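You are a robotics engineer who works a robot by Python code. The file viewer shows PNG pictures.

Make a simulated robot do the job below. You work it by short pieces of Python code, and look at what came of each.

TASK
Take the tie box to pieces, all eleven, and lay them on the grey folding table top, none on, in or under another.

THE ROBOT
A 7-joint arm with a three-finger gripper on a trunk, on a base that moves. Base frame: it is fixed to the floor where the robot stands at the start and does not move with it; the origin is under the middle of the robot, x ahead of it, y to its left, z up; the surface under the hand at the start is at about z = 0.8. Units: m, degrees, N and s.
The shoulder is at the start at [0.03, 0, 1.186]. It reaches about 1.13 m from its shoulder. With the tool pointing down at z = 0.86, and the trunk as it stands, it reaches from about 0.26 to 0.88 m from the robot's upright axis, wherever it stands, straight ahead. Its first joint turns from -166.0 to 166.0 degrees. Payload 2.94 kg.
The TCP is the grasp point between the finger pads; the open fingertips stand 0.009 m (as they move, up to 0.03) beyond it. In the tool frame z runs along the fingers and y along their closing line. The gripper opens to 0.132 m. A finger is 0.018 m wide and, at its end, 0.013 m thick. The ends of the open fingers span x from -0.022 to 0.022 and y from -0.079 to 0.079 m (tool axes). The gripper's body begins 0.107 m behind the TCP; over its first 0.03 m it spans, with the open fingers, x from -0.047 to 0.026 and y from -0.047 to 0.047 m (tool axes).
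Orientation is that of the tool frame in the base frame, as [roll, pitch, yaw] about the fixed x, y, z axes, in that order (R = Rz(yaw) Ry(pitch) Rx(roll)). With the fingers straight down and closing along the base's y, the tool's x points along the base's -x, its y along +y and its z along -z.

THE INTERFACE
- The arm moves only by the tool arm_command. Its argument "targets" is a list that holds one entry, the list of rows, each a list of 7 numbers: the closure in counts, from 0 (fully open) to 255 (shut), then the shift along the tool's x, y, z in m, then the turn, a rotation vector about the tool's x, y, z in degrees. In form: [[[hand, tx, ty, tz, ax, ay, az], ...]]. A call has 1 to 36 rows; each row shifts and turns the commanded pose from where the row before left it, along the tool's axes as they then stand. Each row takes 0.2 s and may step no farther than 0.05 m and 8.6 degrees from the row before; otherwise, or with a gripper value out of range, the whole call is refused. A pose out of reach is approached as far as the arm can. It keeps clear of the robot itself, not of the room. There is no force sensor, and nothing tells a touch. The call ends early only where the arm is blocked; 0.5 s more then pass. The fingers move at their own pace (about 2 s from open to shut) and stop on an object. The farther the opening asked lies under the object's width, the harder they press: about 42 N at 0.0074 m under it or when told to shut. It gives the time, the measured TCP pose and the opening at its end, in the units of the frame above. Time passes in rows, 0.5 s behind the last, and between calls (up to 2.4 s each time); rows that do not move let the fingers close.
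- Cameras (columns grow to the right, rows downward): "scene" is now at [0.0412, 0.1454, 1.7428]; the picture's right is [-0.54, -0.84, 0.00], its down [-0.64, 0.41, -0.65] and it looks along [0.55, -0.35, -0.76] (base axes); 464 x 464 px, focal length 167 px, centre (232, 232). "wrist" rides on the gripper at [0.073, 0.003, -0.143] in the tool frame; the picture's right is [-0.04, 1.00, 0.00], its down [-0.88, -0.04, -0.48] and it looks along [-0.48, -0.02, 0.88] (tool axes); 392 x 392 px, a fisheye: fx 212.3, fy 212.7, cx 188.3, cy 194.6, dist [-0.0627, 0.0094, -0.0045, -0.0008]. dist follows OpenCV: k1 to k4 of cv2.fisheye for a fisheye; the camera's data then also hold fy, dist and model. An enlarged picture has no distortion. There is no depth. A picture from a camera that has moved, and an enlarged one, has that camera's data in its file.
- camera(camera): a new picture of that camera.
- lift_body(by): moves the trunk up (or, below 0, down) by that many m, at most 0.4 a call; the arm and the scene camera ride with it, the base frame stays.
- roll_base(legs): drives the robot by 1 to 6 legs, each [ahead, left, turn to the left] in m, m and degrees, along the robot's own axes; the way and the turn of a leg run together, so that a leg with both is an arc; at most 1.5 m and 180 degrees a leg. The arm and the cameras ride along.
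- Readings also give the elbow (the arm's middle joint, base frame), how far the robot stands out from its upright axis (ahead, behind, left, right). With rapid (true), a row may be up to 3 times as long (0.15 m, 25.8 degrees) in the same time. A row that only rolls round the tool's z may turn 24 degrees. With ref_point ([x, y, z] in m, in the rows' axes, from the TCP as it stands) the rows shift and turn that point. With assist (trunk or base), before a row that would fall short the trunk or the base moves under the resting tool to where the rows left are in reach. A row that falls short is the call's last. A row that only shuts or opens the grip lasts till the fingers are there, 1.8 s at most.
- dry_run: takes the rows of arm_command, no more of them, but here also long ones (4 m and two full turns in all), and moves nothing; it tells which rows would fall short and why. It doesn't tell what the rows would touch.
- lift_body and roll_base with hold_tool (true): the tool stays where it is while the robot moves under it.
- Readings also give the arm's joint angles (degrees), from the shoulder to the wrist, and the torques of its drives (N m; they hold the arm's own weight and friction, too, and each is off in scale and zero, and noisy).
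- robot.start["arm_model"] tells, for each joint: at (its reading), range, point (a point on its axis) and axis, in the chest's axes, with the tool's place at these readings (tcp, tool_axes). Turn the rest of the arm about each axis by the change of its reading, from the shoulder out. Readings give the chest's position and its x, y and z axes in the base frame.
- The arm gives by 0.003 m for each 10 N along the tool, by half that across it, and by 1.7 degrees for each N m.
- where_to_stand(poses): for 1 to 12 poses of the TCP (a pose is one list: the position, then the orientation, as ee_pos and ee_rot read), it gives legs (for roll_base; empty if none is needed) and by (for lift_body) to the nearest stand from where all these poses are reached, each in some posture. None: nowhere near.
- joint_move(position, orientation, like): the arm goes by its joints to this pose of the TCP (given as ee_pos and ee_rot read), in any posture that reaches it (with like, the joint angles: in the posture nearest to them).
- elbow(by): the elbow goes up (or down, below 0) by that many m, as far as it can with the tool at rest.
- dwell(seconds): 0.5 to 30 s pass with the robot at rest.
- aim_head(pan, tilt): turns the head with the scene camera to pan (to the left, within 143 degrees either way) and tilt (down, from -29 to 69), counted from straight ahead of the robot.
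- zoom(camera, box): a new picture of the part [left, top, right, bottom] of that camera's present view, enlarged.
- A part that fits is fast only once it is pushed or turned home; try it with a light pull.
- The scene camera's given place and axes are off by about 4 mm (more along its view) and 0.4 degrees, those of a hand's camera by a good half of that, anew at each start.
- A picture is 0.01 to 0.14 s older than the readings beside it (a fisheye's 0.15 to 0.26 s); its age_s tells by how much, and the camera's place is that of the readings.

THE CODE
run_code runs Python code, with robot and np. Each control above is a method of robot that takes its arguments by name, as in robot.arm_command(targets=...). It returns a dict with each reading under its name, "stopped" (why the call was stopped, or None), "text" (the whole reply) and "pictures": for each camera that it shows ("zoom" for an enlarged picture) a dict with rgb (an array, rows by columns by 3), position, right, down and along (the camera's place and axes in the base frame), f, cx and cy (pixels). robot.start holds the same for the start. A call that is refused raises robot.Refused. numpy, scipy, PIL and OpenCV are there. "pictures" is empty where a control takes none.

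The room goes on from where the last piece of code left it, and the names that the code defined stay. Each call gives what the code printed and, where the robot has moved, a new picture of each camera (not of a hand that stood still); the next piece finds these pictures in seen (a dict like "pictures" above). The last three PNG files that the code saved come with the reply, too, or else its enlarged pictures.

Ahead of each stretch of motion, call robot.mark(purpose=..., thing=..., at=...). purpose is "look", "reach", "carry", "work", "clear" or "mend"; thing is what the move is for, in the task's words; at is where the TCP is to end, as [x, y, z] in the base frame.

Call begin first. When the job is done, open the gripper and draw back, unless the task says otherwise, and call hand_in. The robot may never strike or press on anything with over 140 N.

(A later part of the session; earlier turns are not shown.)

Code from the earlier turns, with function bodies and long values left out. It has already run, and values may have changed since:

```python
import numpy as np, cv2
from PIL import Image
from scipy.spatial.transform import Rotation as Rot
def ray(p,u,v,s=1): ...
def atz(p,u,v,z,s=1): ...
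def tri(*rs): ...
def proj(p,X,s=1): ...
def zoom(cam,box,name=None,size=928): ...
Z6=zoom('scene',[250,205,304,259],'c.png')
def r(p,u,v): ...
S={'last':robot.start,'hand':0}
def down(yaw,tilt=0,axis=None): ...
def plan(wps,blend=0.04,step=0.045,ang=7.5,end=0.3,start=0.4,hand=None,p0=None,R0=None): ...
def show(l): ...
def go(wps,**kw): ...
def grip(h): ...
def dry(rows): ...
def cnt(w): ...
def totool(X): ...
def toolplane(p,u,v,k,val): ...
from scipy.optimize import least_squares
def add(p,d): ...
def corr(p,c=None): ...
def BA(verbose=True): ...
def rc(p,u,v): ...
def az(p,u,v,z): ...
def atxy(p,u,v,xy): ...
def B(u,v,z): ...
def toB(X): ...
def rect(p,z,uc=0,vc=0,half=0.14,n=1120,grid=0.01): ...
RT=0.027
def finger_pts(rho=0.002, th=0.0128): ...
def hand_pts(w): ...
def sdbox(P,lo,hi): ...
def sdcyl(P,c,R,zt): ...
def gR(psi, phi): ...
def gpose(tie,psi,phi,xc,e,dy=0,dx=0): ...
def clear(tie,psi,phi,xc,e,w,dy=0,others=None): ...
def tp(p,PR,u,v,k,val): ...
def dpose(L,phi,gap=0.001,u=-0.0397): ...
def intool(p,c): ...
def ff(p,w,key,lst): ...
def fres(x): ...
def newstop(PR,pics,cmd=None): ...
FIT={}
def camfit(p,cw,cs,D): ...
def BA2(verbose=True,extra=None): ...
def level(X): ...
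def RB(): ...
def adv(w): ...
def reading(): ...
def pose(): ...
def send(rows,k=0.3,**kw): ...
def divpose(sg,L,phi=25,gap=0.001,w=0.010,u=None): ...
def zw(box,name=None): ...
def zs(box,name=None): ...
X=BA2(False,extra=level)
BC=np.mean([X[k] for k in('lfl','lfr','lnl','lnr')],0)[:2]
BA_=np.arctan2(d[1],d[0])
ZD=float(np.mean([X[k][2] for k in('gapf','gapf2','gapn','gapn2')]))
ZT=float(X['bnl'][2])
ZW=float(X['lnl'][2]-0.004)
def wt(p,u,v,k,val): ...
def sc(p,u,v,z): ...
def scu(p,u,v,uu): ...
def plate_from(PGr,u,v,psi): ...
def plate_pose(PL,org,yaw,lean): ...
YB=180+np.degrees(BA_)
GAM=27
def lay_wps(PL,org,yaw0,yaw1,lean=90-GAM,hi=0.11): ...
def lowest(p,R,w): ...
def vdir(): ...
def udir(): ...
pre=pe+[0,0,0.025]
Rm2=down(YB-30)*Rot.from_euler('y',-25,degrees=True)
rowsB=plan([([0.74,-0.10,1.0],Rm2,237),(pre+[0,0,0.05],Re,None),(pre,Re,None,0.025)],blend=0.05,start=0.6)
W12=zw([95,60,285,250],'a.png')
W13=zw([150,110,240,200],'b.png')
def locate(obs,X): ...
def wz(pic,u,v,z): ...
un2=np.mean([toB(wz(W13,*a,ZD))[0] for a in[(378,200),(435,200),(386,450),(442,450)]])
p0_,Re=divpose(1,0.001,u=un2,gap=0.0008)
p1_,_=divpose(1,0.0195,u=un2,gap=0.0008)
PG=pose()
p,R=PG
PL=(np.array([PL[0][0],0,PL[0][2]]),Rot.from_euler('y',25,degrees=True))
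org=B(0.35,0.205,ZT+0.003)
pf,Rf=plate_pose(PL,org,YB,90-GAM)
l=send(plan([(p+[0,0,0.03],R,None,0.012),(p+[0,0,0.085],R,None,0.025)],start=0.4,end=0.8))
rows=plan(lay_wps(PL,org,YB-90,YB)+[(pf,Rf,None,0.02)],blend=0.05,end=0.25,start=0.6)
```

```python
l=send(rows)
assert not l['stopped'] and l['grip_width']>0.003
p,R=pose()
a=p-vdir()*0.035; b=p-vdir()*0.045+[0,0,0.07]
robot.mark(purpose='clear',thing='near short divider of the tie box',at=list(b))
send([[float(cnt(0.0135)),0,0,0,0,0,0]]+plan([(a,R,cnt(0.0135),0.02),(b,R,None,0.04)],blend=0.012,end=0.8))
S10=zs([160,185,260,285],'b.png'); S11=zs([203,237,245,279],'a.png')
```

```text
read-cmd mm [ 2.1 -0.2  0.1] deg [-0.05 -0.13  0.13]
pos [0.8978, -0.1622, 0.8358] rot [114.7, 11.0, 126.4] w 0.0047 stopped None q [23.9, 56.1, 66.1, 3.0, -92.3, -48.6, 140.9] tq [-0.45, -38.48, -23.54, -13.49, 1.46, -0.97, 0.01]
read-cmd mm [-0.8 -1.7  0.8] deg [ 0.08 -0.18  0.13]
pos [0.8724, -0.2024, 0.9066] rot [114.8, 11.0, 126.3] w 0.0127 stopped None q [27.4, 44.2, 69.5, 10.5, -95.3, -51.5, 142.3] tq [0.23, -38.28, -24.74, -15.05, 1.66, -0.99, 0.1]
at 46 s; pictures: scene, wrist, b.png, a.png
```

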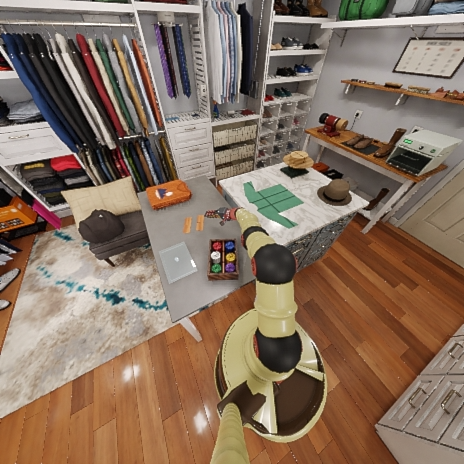

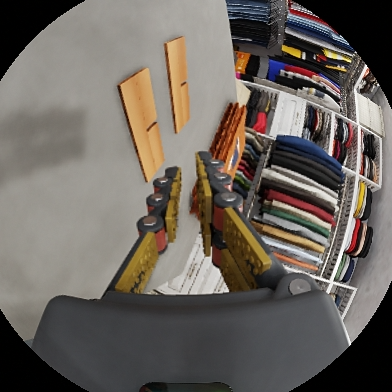

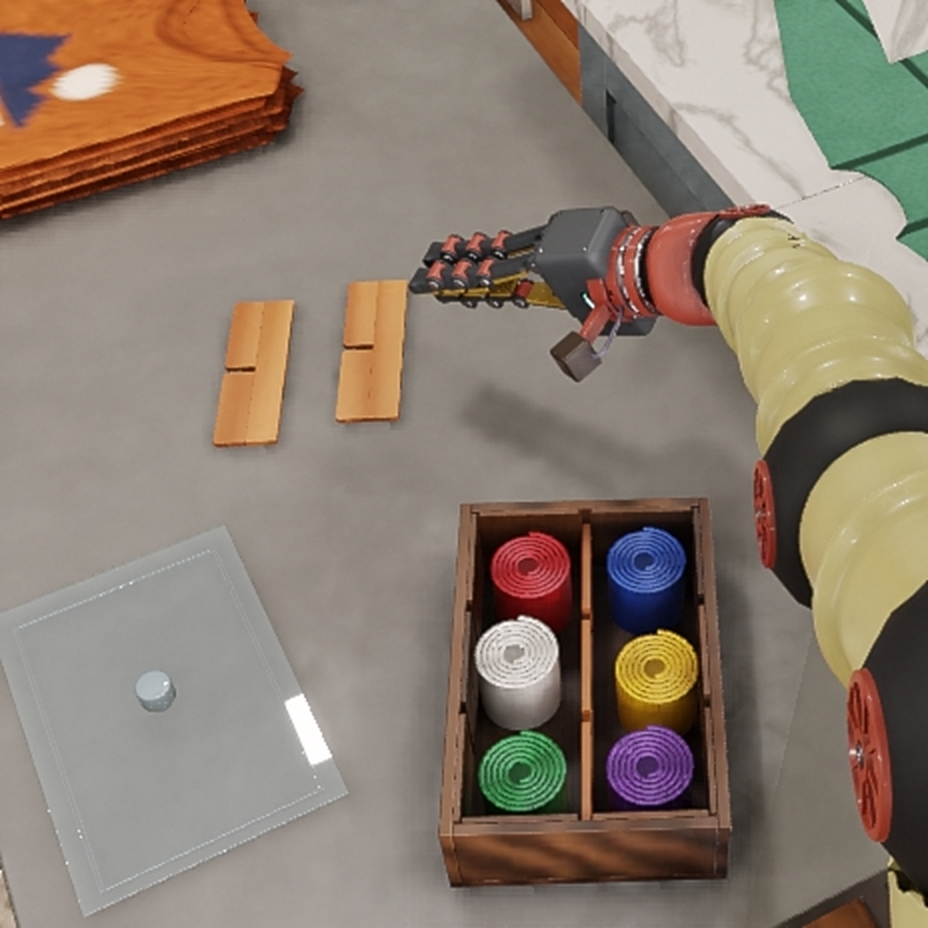

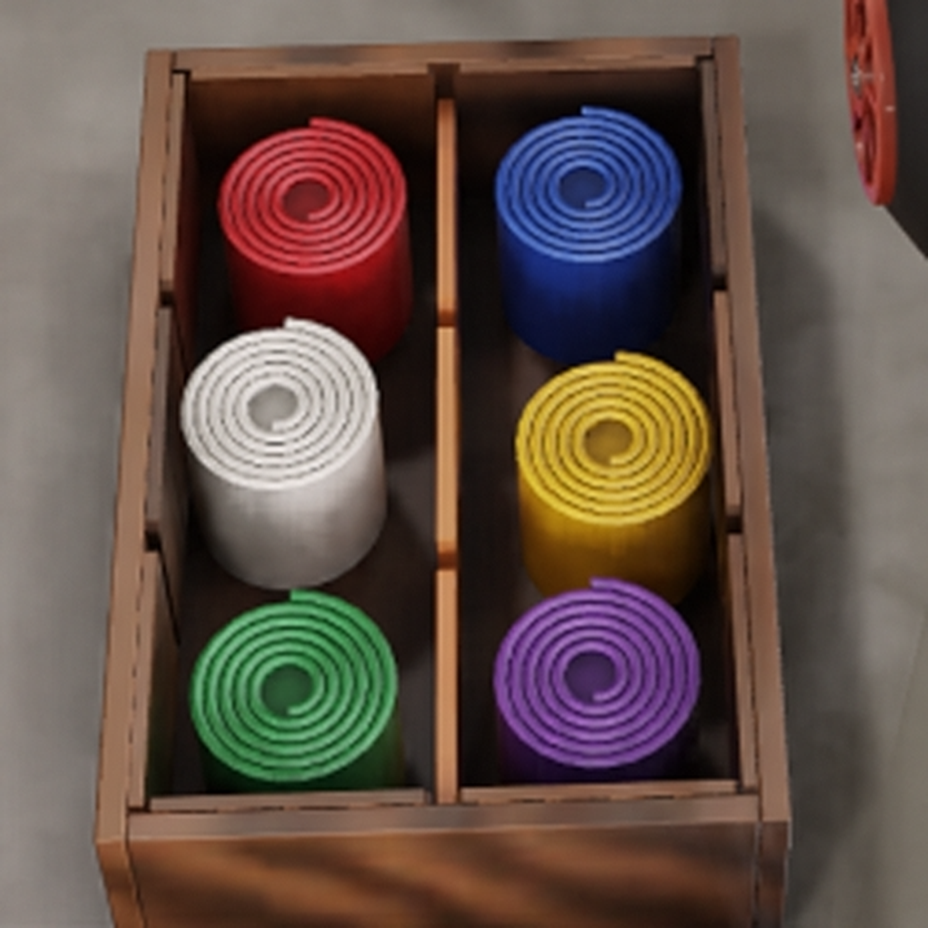

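```python
for n,a in[('fl',(147,49)),('fr',(738,36)),('nl',(95,843)),('nr',(790,820))]: print(n,toB(sc(S11,*a,ZW)))
# spiral centre: mid of tail root direction; use left/right extremes (spiral is 0.5mm lopsided)
for n,a,b in[('red',(220,201),(407,197)),('blue',(496,188),(682,184)),('white',(182,408),(378,402)),('yellow',(516,440),(711,436)),('green',(191,690),(398,686)),('purple',(494,678),(701,674))]:
    print(n,toB(0.5*(sc(S11,*a,0.863)+sc(S11,*b,0.863))),np.linalg.norm(sc(S11,*a,0.863)-sc(S11,*b,0.863)))
for n,a in[('red',(310,117)),('blue',(582,107)),('white',(285,318)),('yellow',(616,352)),('green',(291,590)),('purple',(591,577))]: print(n,'tail',toB(sc(S11,*a,0.863)),toB(X[n]))
print('long',toB(sc(S11,446,100,ZD)),toB(sc(S11,446,790,ZD)))
AM=robot.start['arm_model']
def fk(q,l=None):
    l=l or S['last']; R=Rot.identity(); t=np.zeros(3); pts=[]
    for i in range(7):
        ax=np.array(AM['axis'][i]);ax=ax/np.linalg.norm(ax); pt=np.array(AM['point'][i])
        pts.append(R.apply(pt)+t)
        Ri=Rot.from_rotvec(ax*np.radians(q[i]-AM['at'][i])); t=R.apply(pt-Ri.apply(pt))+t; R=R*Ri
    C=Rot.from_matrix(np.array(l['chest axes']).T); c=np.array(l['chest position'])
    return c+C.apply(R.apply(AM['tcp'])+t),C*R*Rot.from_matrix(np.array(AM['tool_axes']).T),c+C.apply(pts)
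q0=np.array(S['last']['joint angles']); f=fk(q0); print(f[0],f[1].as_euler('xyz',degrees=True),f[2])
def ik(p,R,q):
    q=np.array(q,float)
    return least_squares(lambda x:np.r_[(fk(x)[0]-p)*1000,np.degrees((fk(x)[1].inv()*R).as_rotvec())*5,(x-q)*0.01],q).x
preL=B(-0.030,0,0.96); RL=down(YB)
q1=ik(preL,RL,[12,12,35,95,0,38,18]); print(q1)
for t in np.linspace(0,1,11):
    f=fk(q0+(q1-q0)*t); print(round(t,1),toB(f[0]),f[1].apply([0,0,1]),lowest(f[0],f[1],0.01))
dry(plan([(B(0.15,0.06,1.0),down(YB)*Rot.from_euler('x',-20,degrees=True),None),(preL,RL,None)]))
```

```text
fl [0.129  0.0882 0.8704]
fr [ 0.1278 -0.0882  0.8704]
nl [-0.1269  0.0885  0.8704]
nr [-0.1269 -0.0878  0.8704]
red [0.0775 0.038  0.863 ] 0.05436504634293738
blue [ 0.0794 -0.0422  0.863 ] 0.054320416036352896
white [0.0071 0.0459 0.863 ] 0.0545167646342062
yellow [-0.0069 -0.0466  0.863 ] 0.0539933831704827
green [-0.0809  0.0397  0.863 ] 0.054411773838077195
purple [-0.0802 -0.0401  0.863 ] 0.05462640910848149
red tail [0.1075 0.0397 0.863 ] [0.1072 0.0391 0.8629]
blue tail [ 0.1084 -0.0409  0.863 ] [ 0.1069 -0.0398  0.863 ]
white tail [0.0362 0.0453 0.863 ] [0.0289 0.0392 0.863 ]
yellow tail [ 0.0214 -0.0482  0.863 ] [ 0.0284 -0.0395  0.863 ]
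green tail [-0.0516  0.0414  0.863 ] [-0.0498  0.0394  0.8629]
purple tail [-0.0505 -0.0392  0.863 ] [-0.05   -0.0394  0.8629]
long [ 0.1164 -0.0004  0.8578] [-0.109   0.0001  0.8578]
[ 0.871  -0.1993  0.9078] [114.8079  11.0492 126.3739] [[ 0.0331 -0.0002  1.0071]
 [ 0.0336 -0.0001  1.1851]
 [ 0.1724 -0.0719  1.345 ]
 [ 0.339  -0.1584  1.2166]
 [ 0.4567 -0.2195  1.1764]
 [ 0.6623 -0.3263  1.0181]
 [ 0.7168 -0.2931  0.9894]]
[11.933   8.1546 36.1399 99.4265  0.0332 36.1322 18.9101]
0.0 [0.3222 0.0979 0.9078] [ 0.7786  0.4736 -0.4118] (np.float64(0.0788), np.float64(0.0974))
0.1 [0.3538 0.0959 0.9331] [ 0.8544  0.3375 -0.3952] (np.float64(0.1042), np.float64(0.116))
0.2 [0.3733 0.0857 0.9512] [ 0.8918  0.1923 -0.4095] (np.float64(0.122), np.float64(0.1333))
0.3 [0.3786 0.0699 0.9615] [ 0.8887  0.0509 -0.4557] (np.float64(0.1316), np.float64(0.1486))
0.4 [0.3676 0.0511 0.9645] [ 0.8448 -0.0732 -0.5301] (np.float64(0.1337), np.float64(0.1621))
0.5 [0.3392 0.032  0.9619] [ 0.7622 -0.168  -0.6251] (np.float64(0.1302), np.float64(0.175))
0.6 [0.2934 0.0151 0.9561] [ 0.6455 -0.2239 -0.7302] (np.float64(0.1231), np.float64(0.1885))
0.7 [0.2311 0.0024 0.9501] [ 0.5013 -0.235  -0.8327] (np.float64(0.1151), np.float64(0.2041))
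0.8 [ 0.1543 -0.0046  0.9469] [ 0.3387 -0.1991 -0.9196] (np.float64(0.1118), np.float64(0.2224))
0.9 [ 0.066  -0.0054  0.9494] [ 0.1678 -0.1187 -0.9786] (np.float64(0.1163), np.float64(0.2433))
1.0 [-0.03  0.    0.96] [-0.  0. -1.] (np.float64(0.1308), np.float64(0.2661))
13 would fall short: row 9, 10, 11, 12, 13 (row 9: joint 3, 7 at its end (1 is at the shoulder); short by 0.042 m and 5.0 degrees; another posture of the arm reaches the last pose; with assist the robot looks for a place from which the rows are in reach)
at 46 s; pictures: scene, wrist
```

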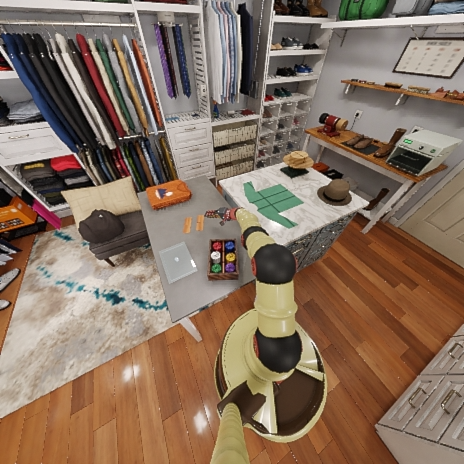

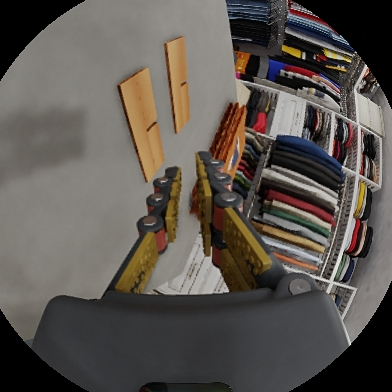

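```python
preL=B(-0.029,0,0.955)
robot.mark(purpose='reach',thing='long divider of the tie box',at=list(preL))
l=robot.joint_move(position=[float(x) for x in preL],orientation=[180,0,float(YB)],like=[float(x) for x in q1])
S['last']=l; show(l); pr,Rr=reading(); S['est']=(0.5*(pr+preL),RL)
W16=zw([95,60,285,250],'a.png'); W17=zw([150,110,240,200],'b.png')
```

```text
pos [0.5187, -0.1044, 0.954] rot [179.9, 0.0, 149.1] w 0.0127 stopped None q [12.2, 29.4, -1.5, 121.9, 0.4, 30.0, 18.4] tq [-1.19, -27.31, -16.19, -9.13, 0.23, -0.09, -0.01]
at 50 s; pictures: scene, wrist, a.png, b.png
```

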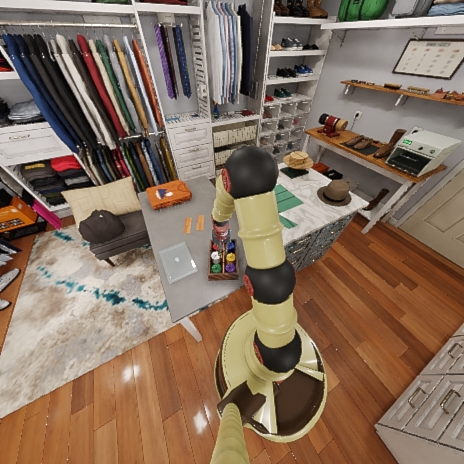

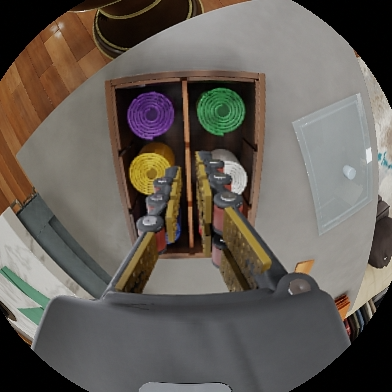

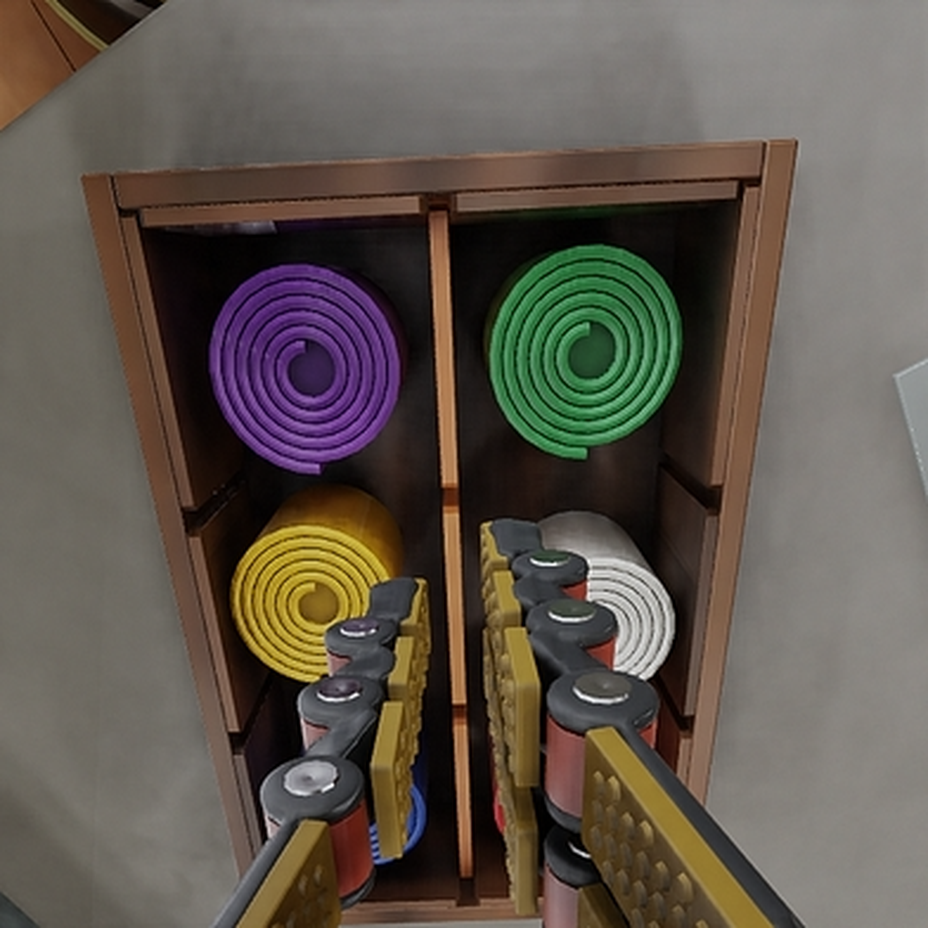

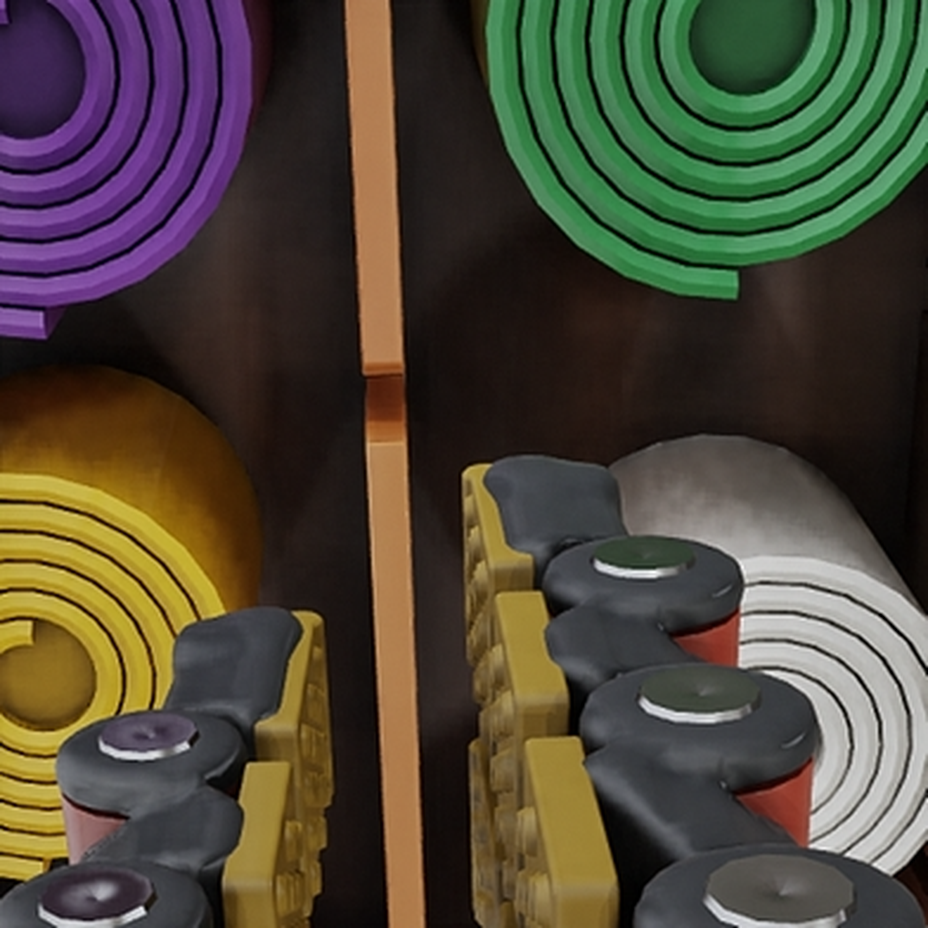

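```python
XW={'nl':np.r_[X['lnl'][:2],ZW],'nr':np.r_[X['lnr'][:2],ZW]}
S['est']=locate([(W16,XW['nl'],(798,139)),(W16,XW['nr'],(81,176)),(W17,'gapn',(383,374)),(W17,'gapn2',(389,441))],X)
vl=[toB(wz(W16,*a,ZD)) for a in[(438,212),(449,484),(459,700),(465,876)]]; print(vl)
print('tails',toB(wz(W16,320,474,.863)),toB(wz(W16,587,460,.863)))
w0=dict(robot.start['pictures']['wrist']); w0['s']=1;w0['cam']='wrist'
print('island',tri(ray(corr(Z6,FIT['cs']),454,722,Z6['s']),ray(w0,133,154,1)))
g=B(-0.029,float(np.mean([v[1] for v in vl[:3]])),0.875)
robot.mark(purpose='reach',thing='long divider of the tie box',at=list(g))
l=send(plan([(g+[0,0,0.035],RL,None,0.03),(g,RL,None,0.015)],blend=0.01))
W18=zw([130,100,260,230],'a.png')
```

```text
shift mm [-0.3  2.1 -0.4] deg [ 0.02  0.22 -0.28] res [ 0.1  2.5 -1.3  0.   0.6 -1.3  0.6 -0.7 -0.2  1.4 -0.3  0.1  0.9 -1.1]
[array([-0.1171, -0.0001,  0.8578]), array([-0.0448, -0.0007,  0.8578]), array([ 0.0321, -0.0009,  0.8578]), array([ 0.1143, -0.0019,  0.8578])]
tails [-0.0508 -0.0393  0.863 ] [-0.0514  0.0409  0.863 ]
island (array([ 0.3859, -0.3994,  0.9258]), [0.0031, 0.0031])
read-cmd mm [ 0.  -2.6  1. ] deg [-0.1  -0.3  -0.46]
pos [0.519, -0.1063, 0.876] rot [179.9, 0.3, 149.6] w 0.0127 stopped None q [12.3, 36.3, 2.8, 119.7, 0.1, 20.9, 18.1] tq [-0.79, -29.45, -17.0, -7.25, 0.19, 0.0, -0.02]
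at 52 s; pictures: scene, wrist, a.png
```

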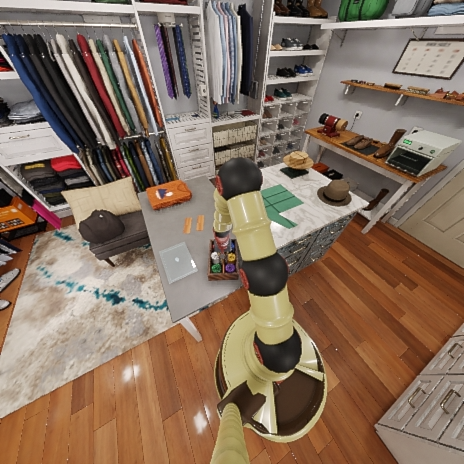

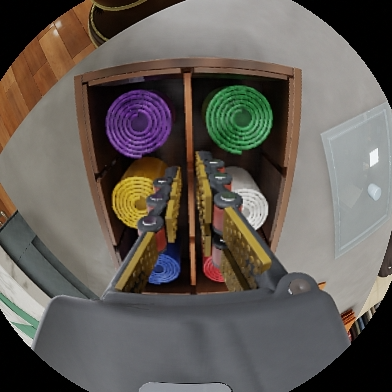

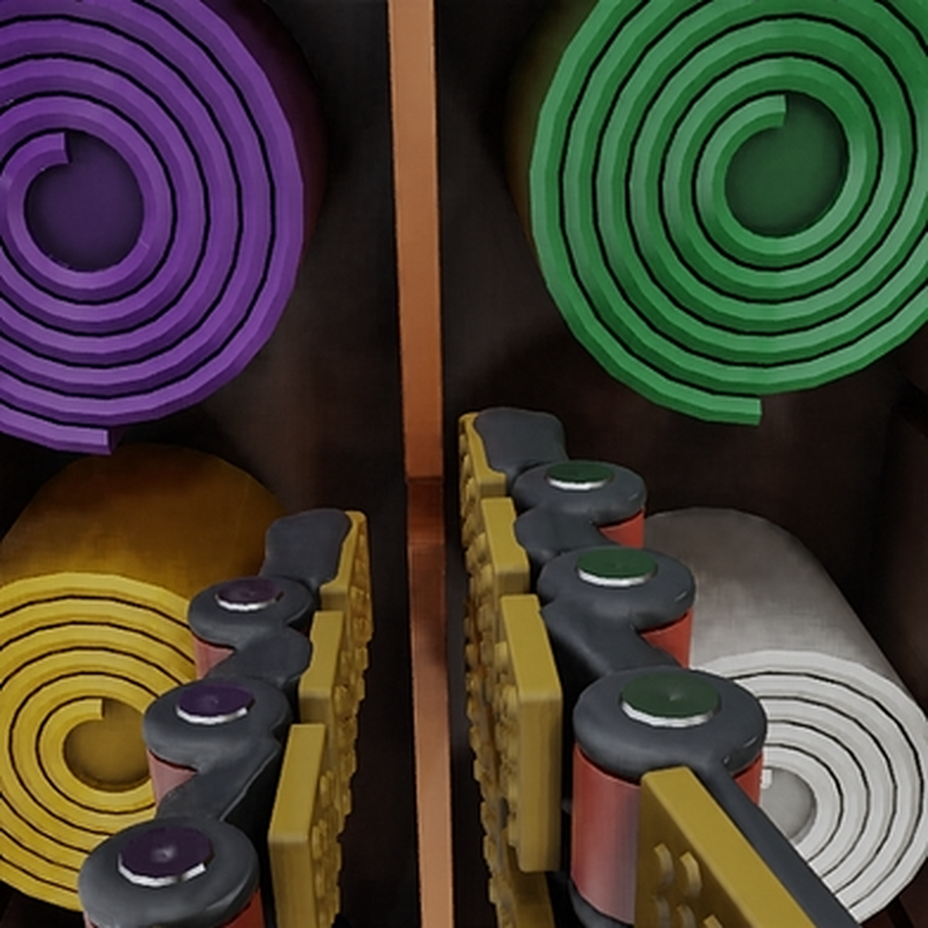

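```python
l=grip(255)
assert 0.002<l['grip_width']<0.007
PG=pose(); p,R=PG
PL=plate_from(PG,0,0,180); print(PL[0]); PL=(np.array([PL[0][0],0,PL[0][2]]),Rot.identity())
org=B(0.30,0.405,ZT+0.003)
pf,Rf=plate_pose(PL,org,YB,60)
print(org,pf,lowest(pf,Rf,0.005),lowest(pf,Rf,0.012))
robot.mark(purpose='carry',thing='long divider of the tie box',at=list(pf))
l=send(plan([(p+[0,0,0.03],R,None,0.012),(p+[0,0,0.085],R,None,0.025)],start=0.4,end=0.8))
rows=plan(lay_wps(PL,org,YB,YB,lean=60)+[(pf,Rf,None,0.02)],blend=0.05,end=0.25,start=0.6); dry(rows)
S12=zs([195,215,265,285],'a.png')
```

```text
read-cmd mm [-0.5 -0.1  0.1] deg [-0.07 -0.11 -0.02]
pos [0.5185, -0.1045, 0.8754] rot [179.9, 0.2, 149.3] w 0.0047 stopped None q [12.2, 36.3, 2.8, 119.6, 0.2, 20.8, 18.3] tq [0.34, -28.59, -16.54, -6.61, -0.28, 0.24, -0.15]
[-0.0286  0.0012  0.0664]
[1.0095 0.0757 0.8039] [0.9554 0.041  0.8372] (np.float64(0.0102), np.float64(0.0464)) (np.float64(0.0067), np.float64(0.0464))
read-cmd mm [-0.4 -0.8  1. ] deg [-0.05  0.02 -0.42]
pos [0.5184, -0.1053, 0.9613] rot [179.9, 0.1, 149.7] w 0.0047 stopped None q [12.3, 27.9, 0.0, 121.0, 0.0, 30.7, 18.1] tq [-1.13, -26.62, -17.47, -9.9, 0.02, 0.11, 0.04]
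15 every row is in reach
at 54 s; pictures: scene, wrist, a.png
```

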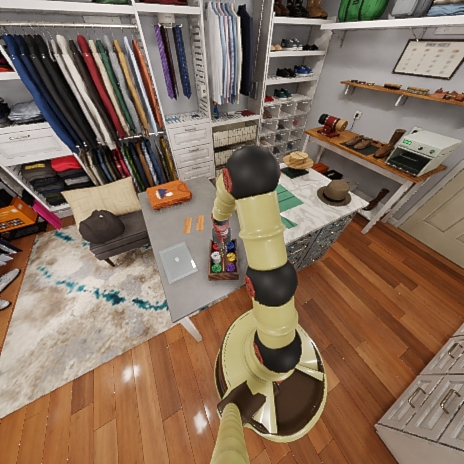

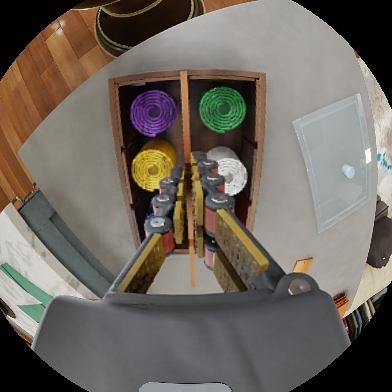

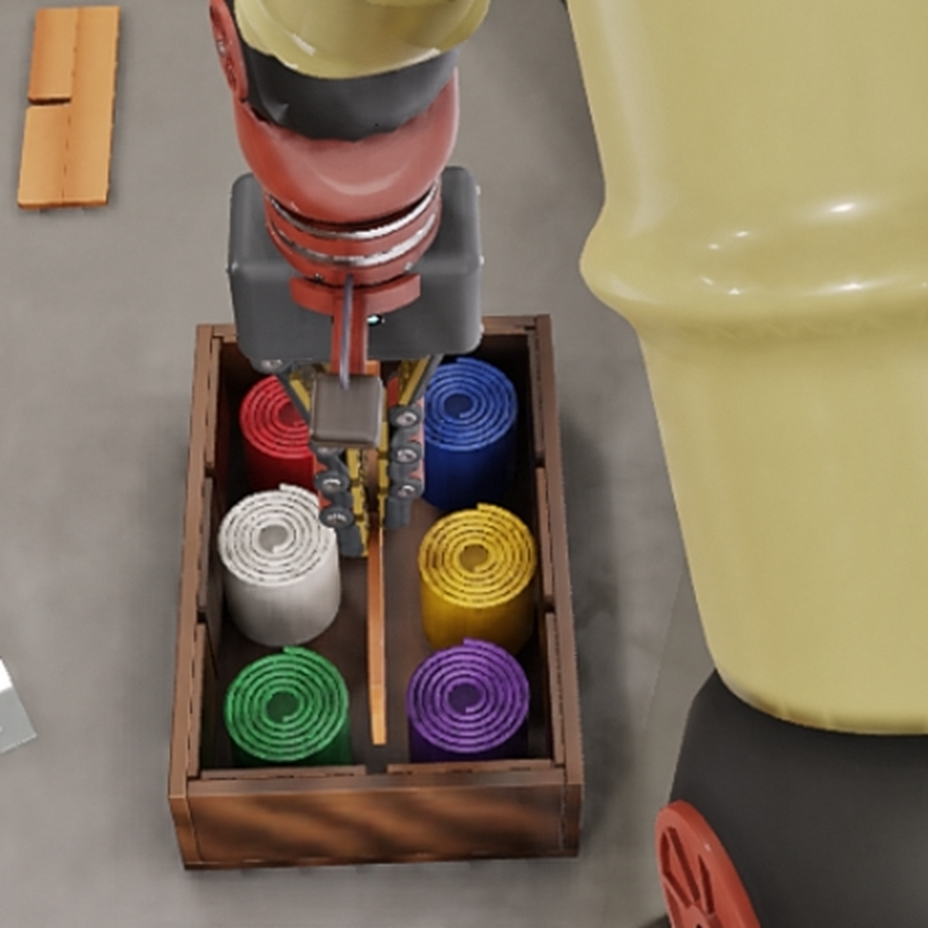

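```python
l=send(rows)
assert not l['stopped'] and l['grip_width']>0.003
p,R=pose()
a=p-vdir()*0.028; b=p-vdir()*0.04+[0,0,0.07]
robot.mark(purpose='clear',thing='long divider of the tie box',at=list(b))
send([[float(cnt(0.0125)),0,0,0,0,0,0]]+plan([(a,R,cnt(0.0125),0.02),(b,R,None,0.04)],blend=0.01,end=0.8))
S13=zs([150,185,260,295],'b.png')
```

```text
read-cmd mm [ 2.1 -0.2  1.7] deg [-0.    0.06 -0.03]
pos [0.9575, 0.0408, 0.8389] rot [120.0, 0.0, 149.2] w 0.0047 stopped None q [11.2, 89.1, -5.4, 40.1, 73.0, 58.6, -24.1] tq [-0.2, -45.2, -27.12, -15.07, 1.78, 0.94, 0.08]
read-cmd mm [ 0.6 -1.1  0.5] deg [0.   0.09 0.06]
pos [0.9361, 0.0055, 0.9082] rot [120.0, -0.1, 149.2] w 0.0121 stopped None q [13.9, 77.1, -2.6, 51.4, 72.9, 60.2, -27.1] tq [0.03, -43.55, -25.88, -14.1, 1.59, 1.02, 0.1]
at 61 s; pictures: scene, wrist, b.png
```

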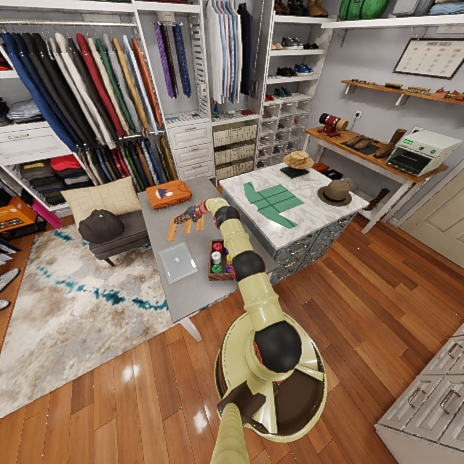

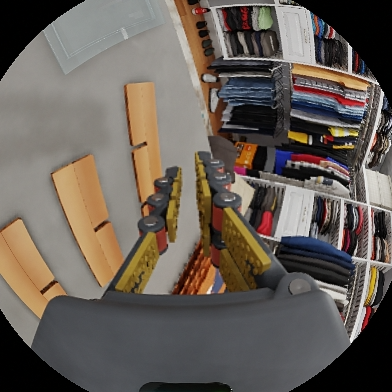

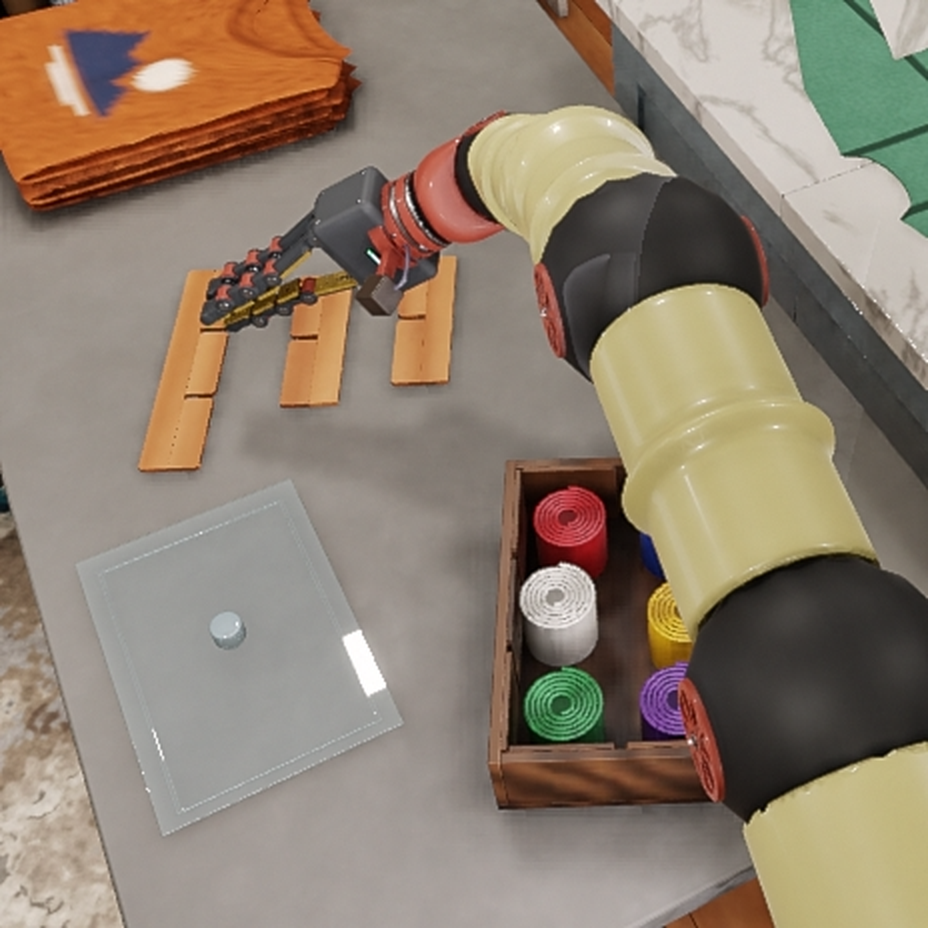

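```python
print('inner',[toB(wz_) for wz_ in []])
UI,VI=0.1153,0.0763
WALLS=[((UI,-.09,.8),(.128,.09,ZW)),((-.128,-.09,.8),(-UI,.09,ZW)),((-.128,VI,.8),(.128,.089,ZW)),((-.128,-.089,.8),(.128,-VI,ZW))]
TIES={'white':(0.007,.046),'yellow':(-0.007,-.047),'red':(.0785,.0392),'blue':(.0795,-.0412),'green':(-.080,.0408),'purple':(-.079,-.0394)}
def clr(tie,psi,w,dy,left,ztip=0.849,dx=0):
    R=gR(psi,0); P=R.apply(hand_pts(w)+[dx,dy,0])+np.r_[TIES[tie],ztip]
    return min([sdbox(P,*b).min() for b in WALLS]+[sdcyl(P,TIES[k],RT,0.863).min() for k in left])
order=['white','red','yellow','blue','purple','green']
for i,(t,ps) in enumerate(zip(order,[270,315,270,225,135,45])):
    out=[]
    for psi in range(ps-30,ps+31,5) if t in('white','yellow') else range(ps-6,ps+7,3):
        out.append((psi,)+tuple(round(float(v)*1000,1) for v in max((clr(t,psi,0.063,dy,order[i:],0.851),dy) for dy in np.arange(-.004,.0041,.0005))))
    print(t,out)
```

```text
inner []
white [(240, -5.8, -3.0), (245, -5.9, 1.5), (250, -3.5, -4.0), (255, -1.5, -1.5), (260, 1.1, 1.0), (265, 2.5, 2.0), (270, 2.2, 2.0), (275, 2.0, 2.5), (280, 2.5, 2.0), (285, 3.0, 1.5), (290, 4.0, 0.5), (295, 3.6, 0.5), (300, 2.2, 2.0)]
red [(309, 0.5, 4.0), (312, 1.0, 3.5), (315, 1.7, 2.5), (318, 1.2, 3.0), (321, 0.6, 3.5)]
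yellow [(240, -1.1, -2.5), (245, 0.9, -3.5), (250, 1.8, -3.0), (255, 2.3, -2.5), (260, 2.8, -2.0), (265, 3.0, -1.5), (270, 2.7, -2.0), (275, 2.3, -2.5), (280, 0.9, -3.5), (285, -1.9, -4.0), (290, -4.5, -4.0), (295, -5.8, -1.0), (300, -5.9, 3.0)]
blue [(219, -1.1, 4.0), (222, -0.0, 4.0), (225, 0.7, 3.5), (228, 0.5, 4.0), (231, -0.4, 4.0)]
purple [(129, 0.1, 4.0), (132, 0.8, 3.5), (135, 1.5, 3.0), (138, 1.0, 3.0), (141, 0.5, 4.0)]
green [(39, -0.7, 4.0), (42, 0.4, 4.0), (45, 0.9, 3.5), (48, 0.2, 4.0), (51, -0.9, 4.0)]
at 61 s; pictures: none, as the robot has not moved
```

```python
WT=0.063
def tiepose(t,psi,dy,ztip=0.850,dx=0):
    R=RB()*gR(psi,0); return B(*TIES[t],ztip+adv(WT)-0.0008)+R.apply([dx,dy,0]),R
g,Rg=tiepose('white',288,0.001)
pre=g+[0,0,0.045]
robot.mark(purpose='reach',thing='white tie',at=list(pre))
rows=plan([([0.80,-0.04,0.99],down(YB+25)*Rot.from_euler('x',-20,degrees=True),cnt(WT)),(pre+[0,0,0.05],Rg,None),(pre,Rg,None,0.03)],blend=0.05,start=0.6)
dry(rows)
l=send(rows)
W19=zw([80,50,300,270],'a.png')
```

```text
21 every row is in reach
read-cmd mm [ 0.2  1.7 -0.9] deg [0.2  0.   0.14]
pos [0.573, -0.0802, 0.9221] rot [-179.8, 0.0, -103.0] w 0.0635 stopped None q [8.6, 29.2, 12.6, 106.3, -0.2, 31.4, -85.5] tq [-0.07, -29.82, -19.25, -9.4, 0.05, -0.05, -0.06]
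at 66 s; pictures: scene, wrist, a.png
```

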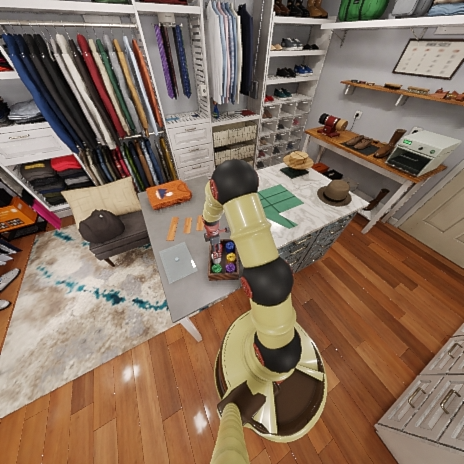

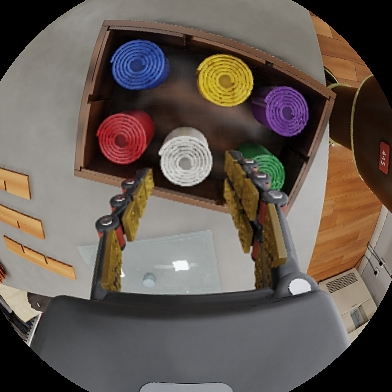

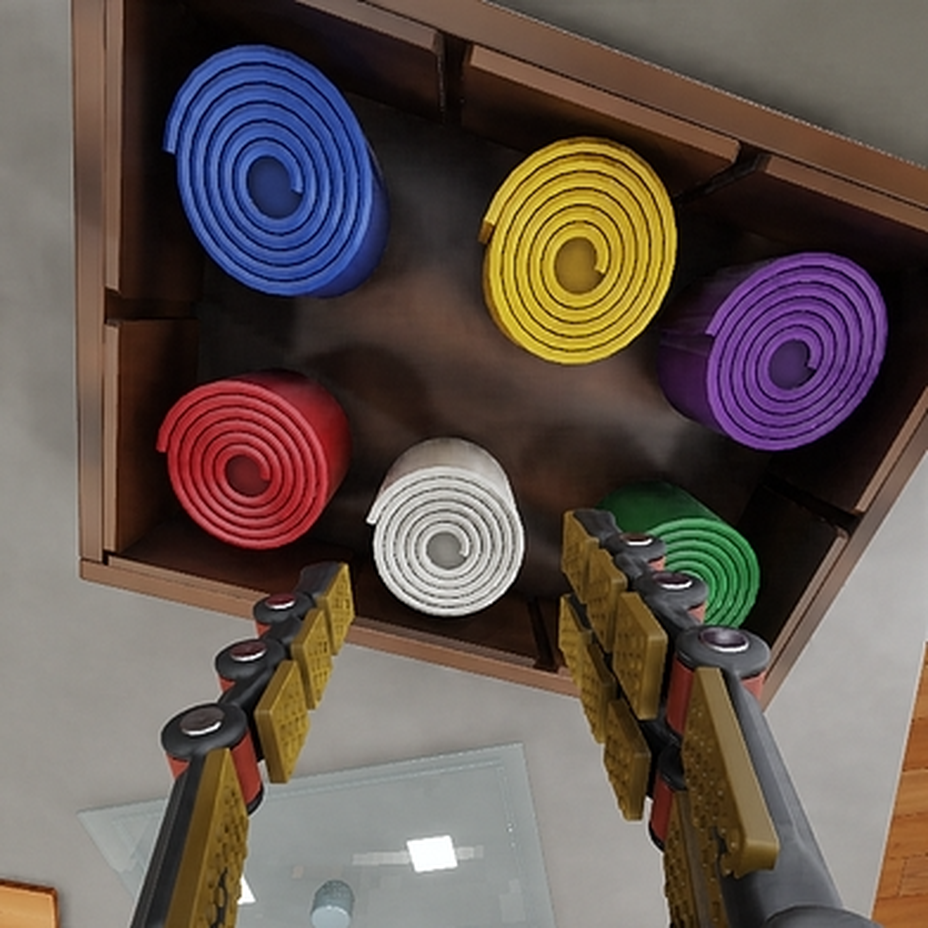

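```python
def wcam(pic):
    p,R=pose(); q=intool(pic,FIT['cw']); q['position']=p+R.apply(q['position'])
    for k in('right','down','along'): q[k]=R.apply(q[k])
    return q
def rectq(q,z,uc,vc,half,n):
    g=(np.arange(n)+0.5)/n*2*half-half
    U=uc-g[:,None]+0*g[None,:]; V=vc-g[None,:]+0*g[:,None]; c,s=np.cos(BA_),np.sin(BA_)
    P=np.stack([BC[0]+c*U-s*V,BC[1]+s*U+c*V,z+0*U],-1)-q['position']
    a=P@q['along']; mx=q['cx']+q['f']*(P@q['right'])/a; my=q['cy']+q['f']*(P@q['down'])/a
    return cv2.remap(q['rgb'],mx.astype('f4'),my.astype('f4'),cv2.INTER_CUBIC)
def overlay(pic,t,g,Rg,left,name,half=0.06,n=720):
    q=wcam(pic); uc,vc=TIES[t]; ims=[]
    px=lambda u,v:(int(round(((half-(v-vc))/2/half*n-0.5)*16)),int(round(((half-(u-uc))/2/half*n-0.5)*16)))
    for z in(0.863,ZW):
        im=rectq(q,z,uc,vc,half,n); im=(255*(im/255.)**0.7).astype('u1')
        if z<ZW:
            for k in left: cv2.circle(im,px(*TIES[k]),int(RT/2/half*n*16),(0,255,255),1,cv2.LINE_AA,4); cv2.circle(im,px(*TIES[k]),24,(0,255,255),-1,cv2.LINE_AA,4)
        else: cv2.polylines(im,[np.array([px(a*UI,b*VI) for a,b in[(1,1),(1,-1),(-1,-1),(-1,1)]])],True,(0,255,255),1,cv2.LINE_AA,4)
        for x0,sg in[(.013,1),(-.013,1),(0,-1)]:
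            c=[toB(g+Rg.apply([x0+a*.009,sg*(WT/2+b*.0128),0])) for a,b in[(1,0),(1,1),(-1,1),(-1,0)]]
            cv2.polylines(im,[np.array([px(a[0],a[1]) for a in c])],True,(255,0,255),1,cv2.LINE_AA,4)
        ims.append(im)
    Image.fromarray(np.hstack(ims)).save(name)
XW['fl']=np.r_[X['lfl'][:2],ZW]; XW['fr']=np.r_[X['lfr'][:2],ZW]
print('fl',toB(wz(W19,80,578,ZW)),toB(XW['fl']))
for n,a in[('red',(157,449)),('blue',(165,150)),('white',(366,522)),('yellow',(479,238)),('purple',(703,334))]: print(n,toB(wz(W19,*a,.863))-[.0286,0,0],TIES[n])
W20=zw([120,90,260,230])
overlay(W20,'white',g,Rg,order,'a.png')
```

```text
fl [0.1289 0.0882 0.8704] [0.1273 0.0882 0.8704]
red [0.0797 0.039  0.863 ] (0.0785, 0.0392)
blue [ 0.0813 -0.0402  0.863 ] (0.0795, -0.0412)
white [0.0097 0.0445 0.863 ] (0.007, 0.046)
yellow [-0.0041 -0.0439  0.863 ] (-0.007, -0.047)
purple [-0.0749 -0.0388  0.863 ] (-0.079, -0.0394)
at 66 s; pictures: a.png
```

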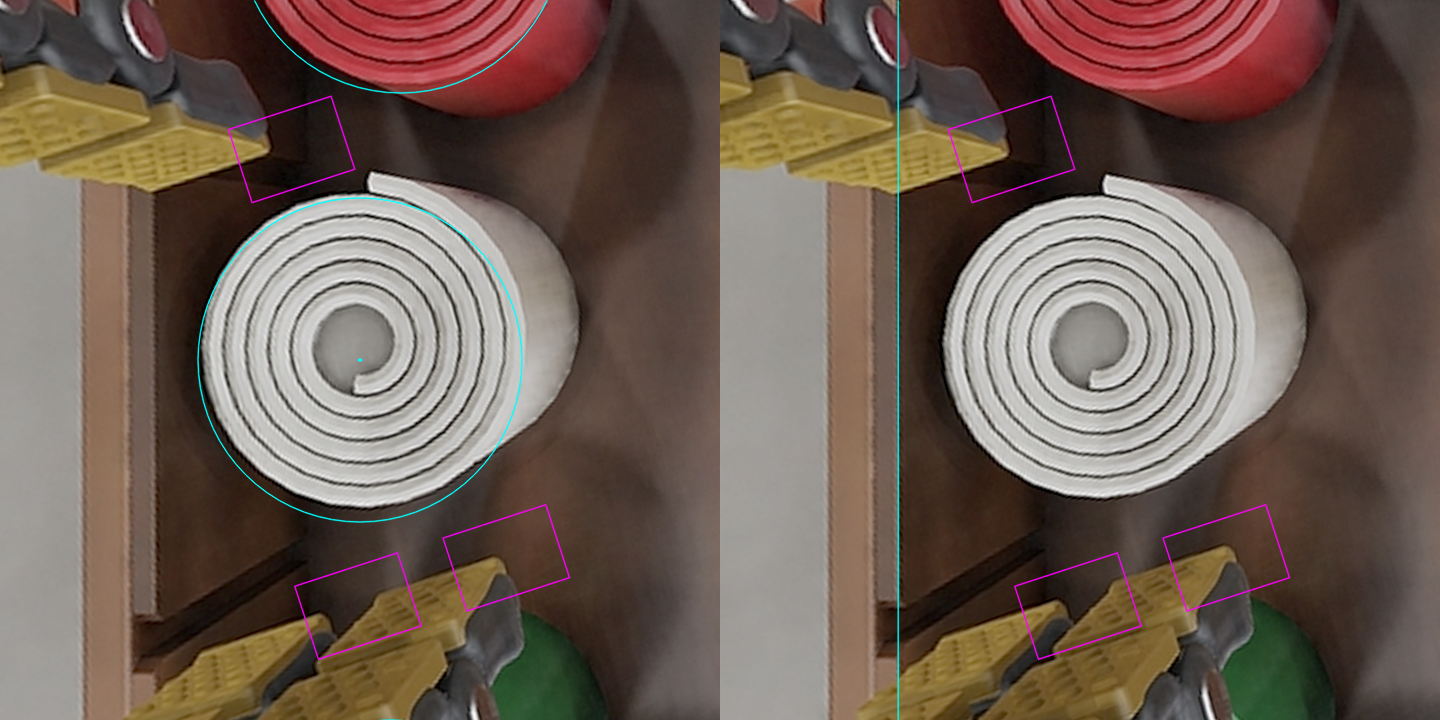

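```python
def tail(t): return B(TIES[t][0]+0.0286,TIES[t][1],0.863)
S['est']=locate([(W19,XW['fl'],(80,578)),(W19,tail('red'),(157,449)),(W19,tail('blue'),(165,150)),(W19,tail('purple'),(703,334))],X)
for n,a in[('red',(157,449)),('blue',(165,150)),('white',(366,522)),('yellow',(479,238)),('purple',(703,334))]: print(n,toB(wz(W19,*a,.863))-[.0286,0,0],TIES[n])
c=toB(wz(W19,366,522,.863)); TIES['white']=(c[0]-0.0288,c[1]+0.0015)
g,Rg=tiepose('white',288,0.001); print(TIES['white'],g,pose()[0])
robot.mark(purpose='reach',thing='white tie',at=list(g))
l=send(plan([(g+[0,0,0.025],Rg,None,0.018),(g,Rg,None,0.012)],blend=0.01))
W21=zw([120,110,260,250],'a.png')
```

```text
shift mm [-2.3  0.9  2.4] deg [-0.04  0.2  -0.15] res [ 0.5 -0.8 -1.5  0.6  0.   0.   0.7  0.2 -1.5  0.6  1.6 -0.2  0.8 -0.6]
red [0.078  0.0389 0.863 ] (0.0785, 0.0392)
blue [ 0.0795 -0.0412  0.863 ] (0.0795, -0.0412)
white [0.0072 0.0447 0.863 ] (0.007, 0.046)
yellow [-0.0069 -0.0447  0.863 ] (-0.007, -0.047)
purple [-0.0787 -0.0394  0.863 ] (-0.079, -0.0394)
(np.float64(0.007043918733444669), np.float64(0.04618580333555432)) [ 0.5729 -0.0818  0.878 ] [ 0.5706 -0.0805  0.9252]
read-cmd mm [ 3.3 -1.6 -2.9] deg [0.2  0.   0.14]
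pos [0.5762, -0.0834, 0.8751] rot [-179.8, 0.0, -103.0] w 0.0635 stopped None q [8.8, 33.4, 14.7, 104.3, -0.2, 27.1, -85.6] tq [-0.54, -30.31, -18.99, -8.36, 0.04, 0.01, 0.1]
at 68 s; pictures: scene, wrist, a.png
```

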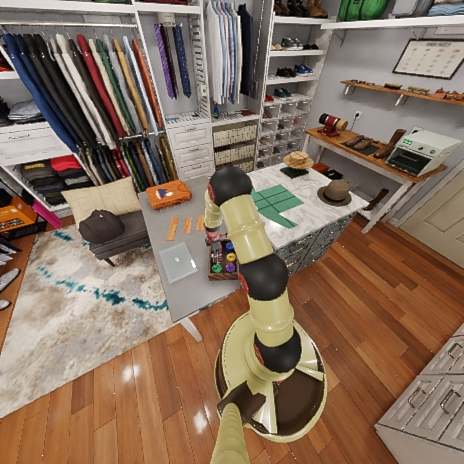

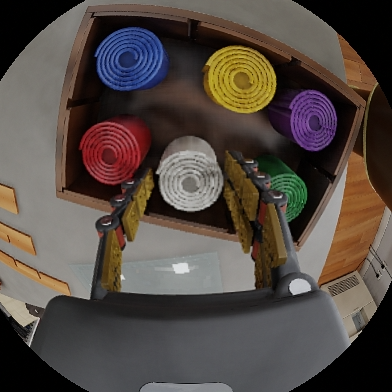

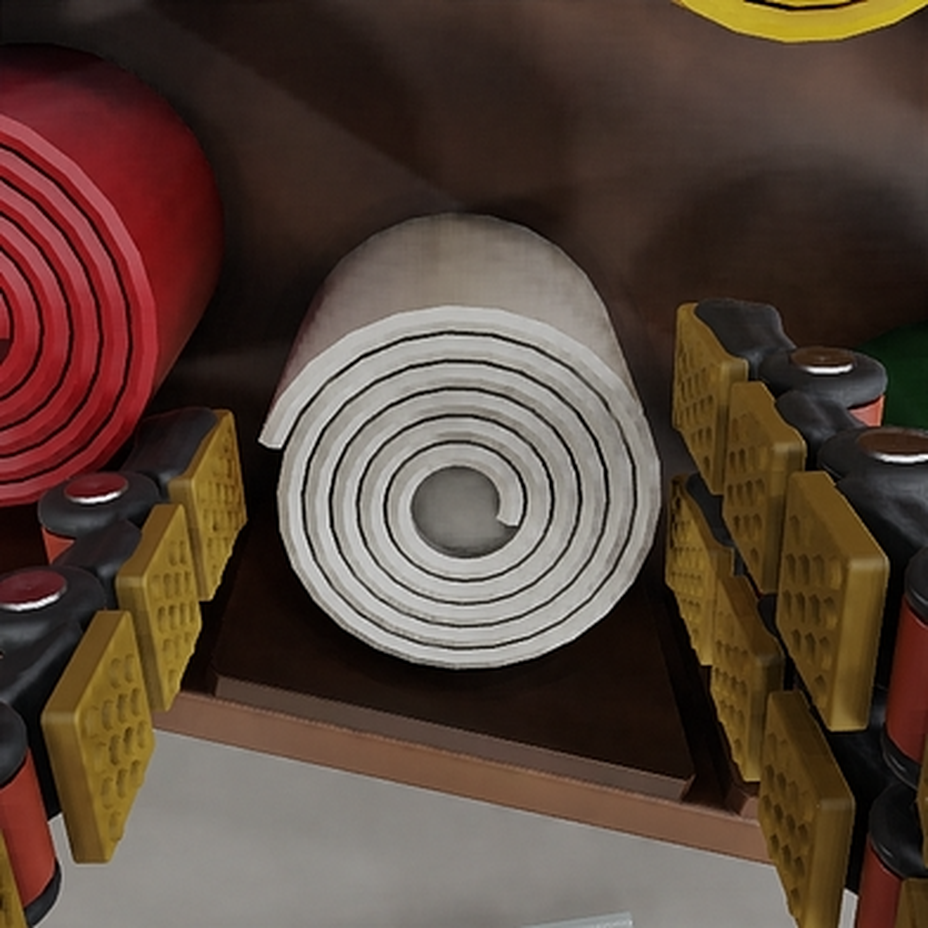

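```python
def take_and_set(t,xy,yaw,dz=-0.0085):
    robot.mark(purpose='reach',thing=t+' tie',at=list(pose()[0]))
    l=send([[float(cnt(0.046)),0,0,0,0,0,0]],k=0)
    assert l['grip_width']>0.048,'missed'
    p,R=pose(); R2=down(yaw); e=np.array([xy[0],xy[1],p[2]+dz])
    d=(e-p)*[1,1,0]
    robot.mark(purpose='carry',thing=t+' tie',at=list(e))
    rows=plan([(p+[0,0,0.04],R,None,0.025),(p+[0,0,0.105],R,None,0.04),([e[0],e[1],p[2]+0.10],R2,None),(e+[0,0,0.02],R2,None,0.04),(e,R2,None,0.012)],blend=0.035,end=0.4)
    return send(rows,k=0)
l=take_and_set('white',(0.495,0.19),275)
W22=zw([120,110,260,250],'a.png'); S14=zs([160,235,260,335],'b.png')
```

```text
read-cmd mm [ 0.7 -0.1 -2.3] deg [ 0.14  0.2  -0.51]
pos [0.5746, -0.0824, 0.8748] rot [-179.8, -0.2, -102.4] w 0.0553 stopped None q [8.7, 33.5, 14.7, 104.2, -0.2, 27.2, -86.0] tq [-1.05, -29.55, -19.89, -8.67, 0.17, 0.07, 0.05]
read-cmd mm [ 1.  -1.3 -1.5] deg [ 0.1  0.2 -0.4]
pos [0.496, 0.1887, 0.8671] rot [-179.9, -0.2, -84.6] w 0.0553 stopped None q [-22.1, 28.1, 20.3, 109.1, -0.4, 22.3, -72.9] tq [0.0, -26.39, -17.2, -7.16, -0.22, 0.16, 0.14]
at 73 s; pictures: scene, wrist, a.png, b.png
```

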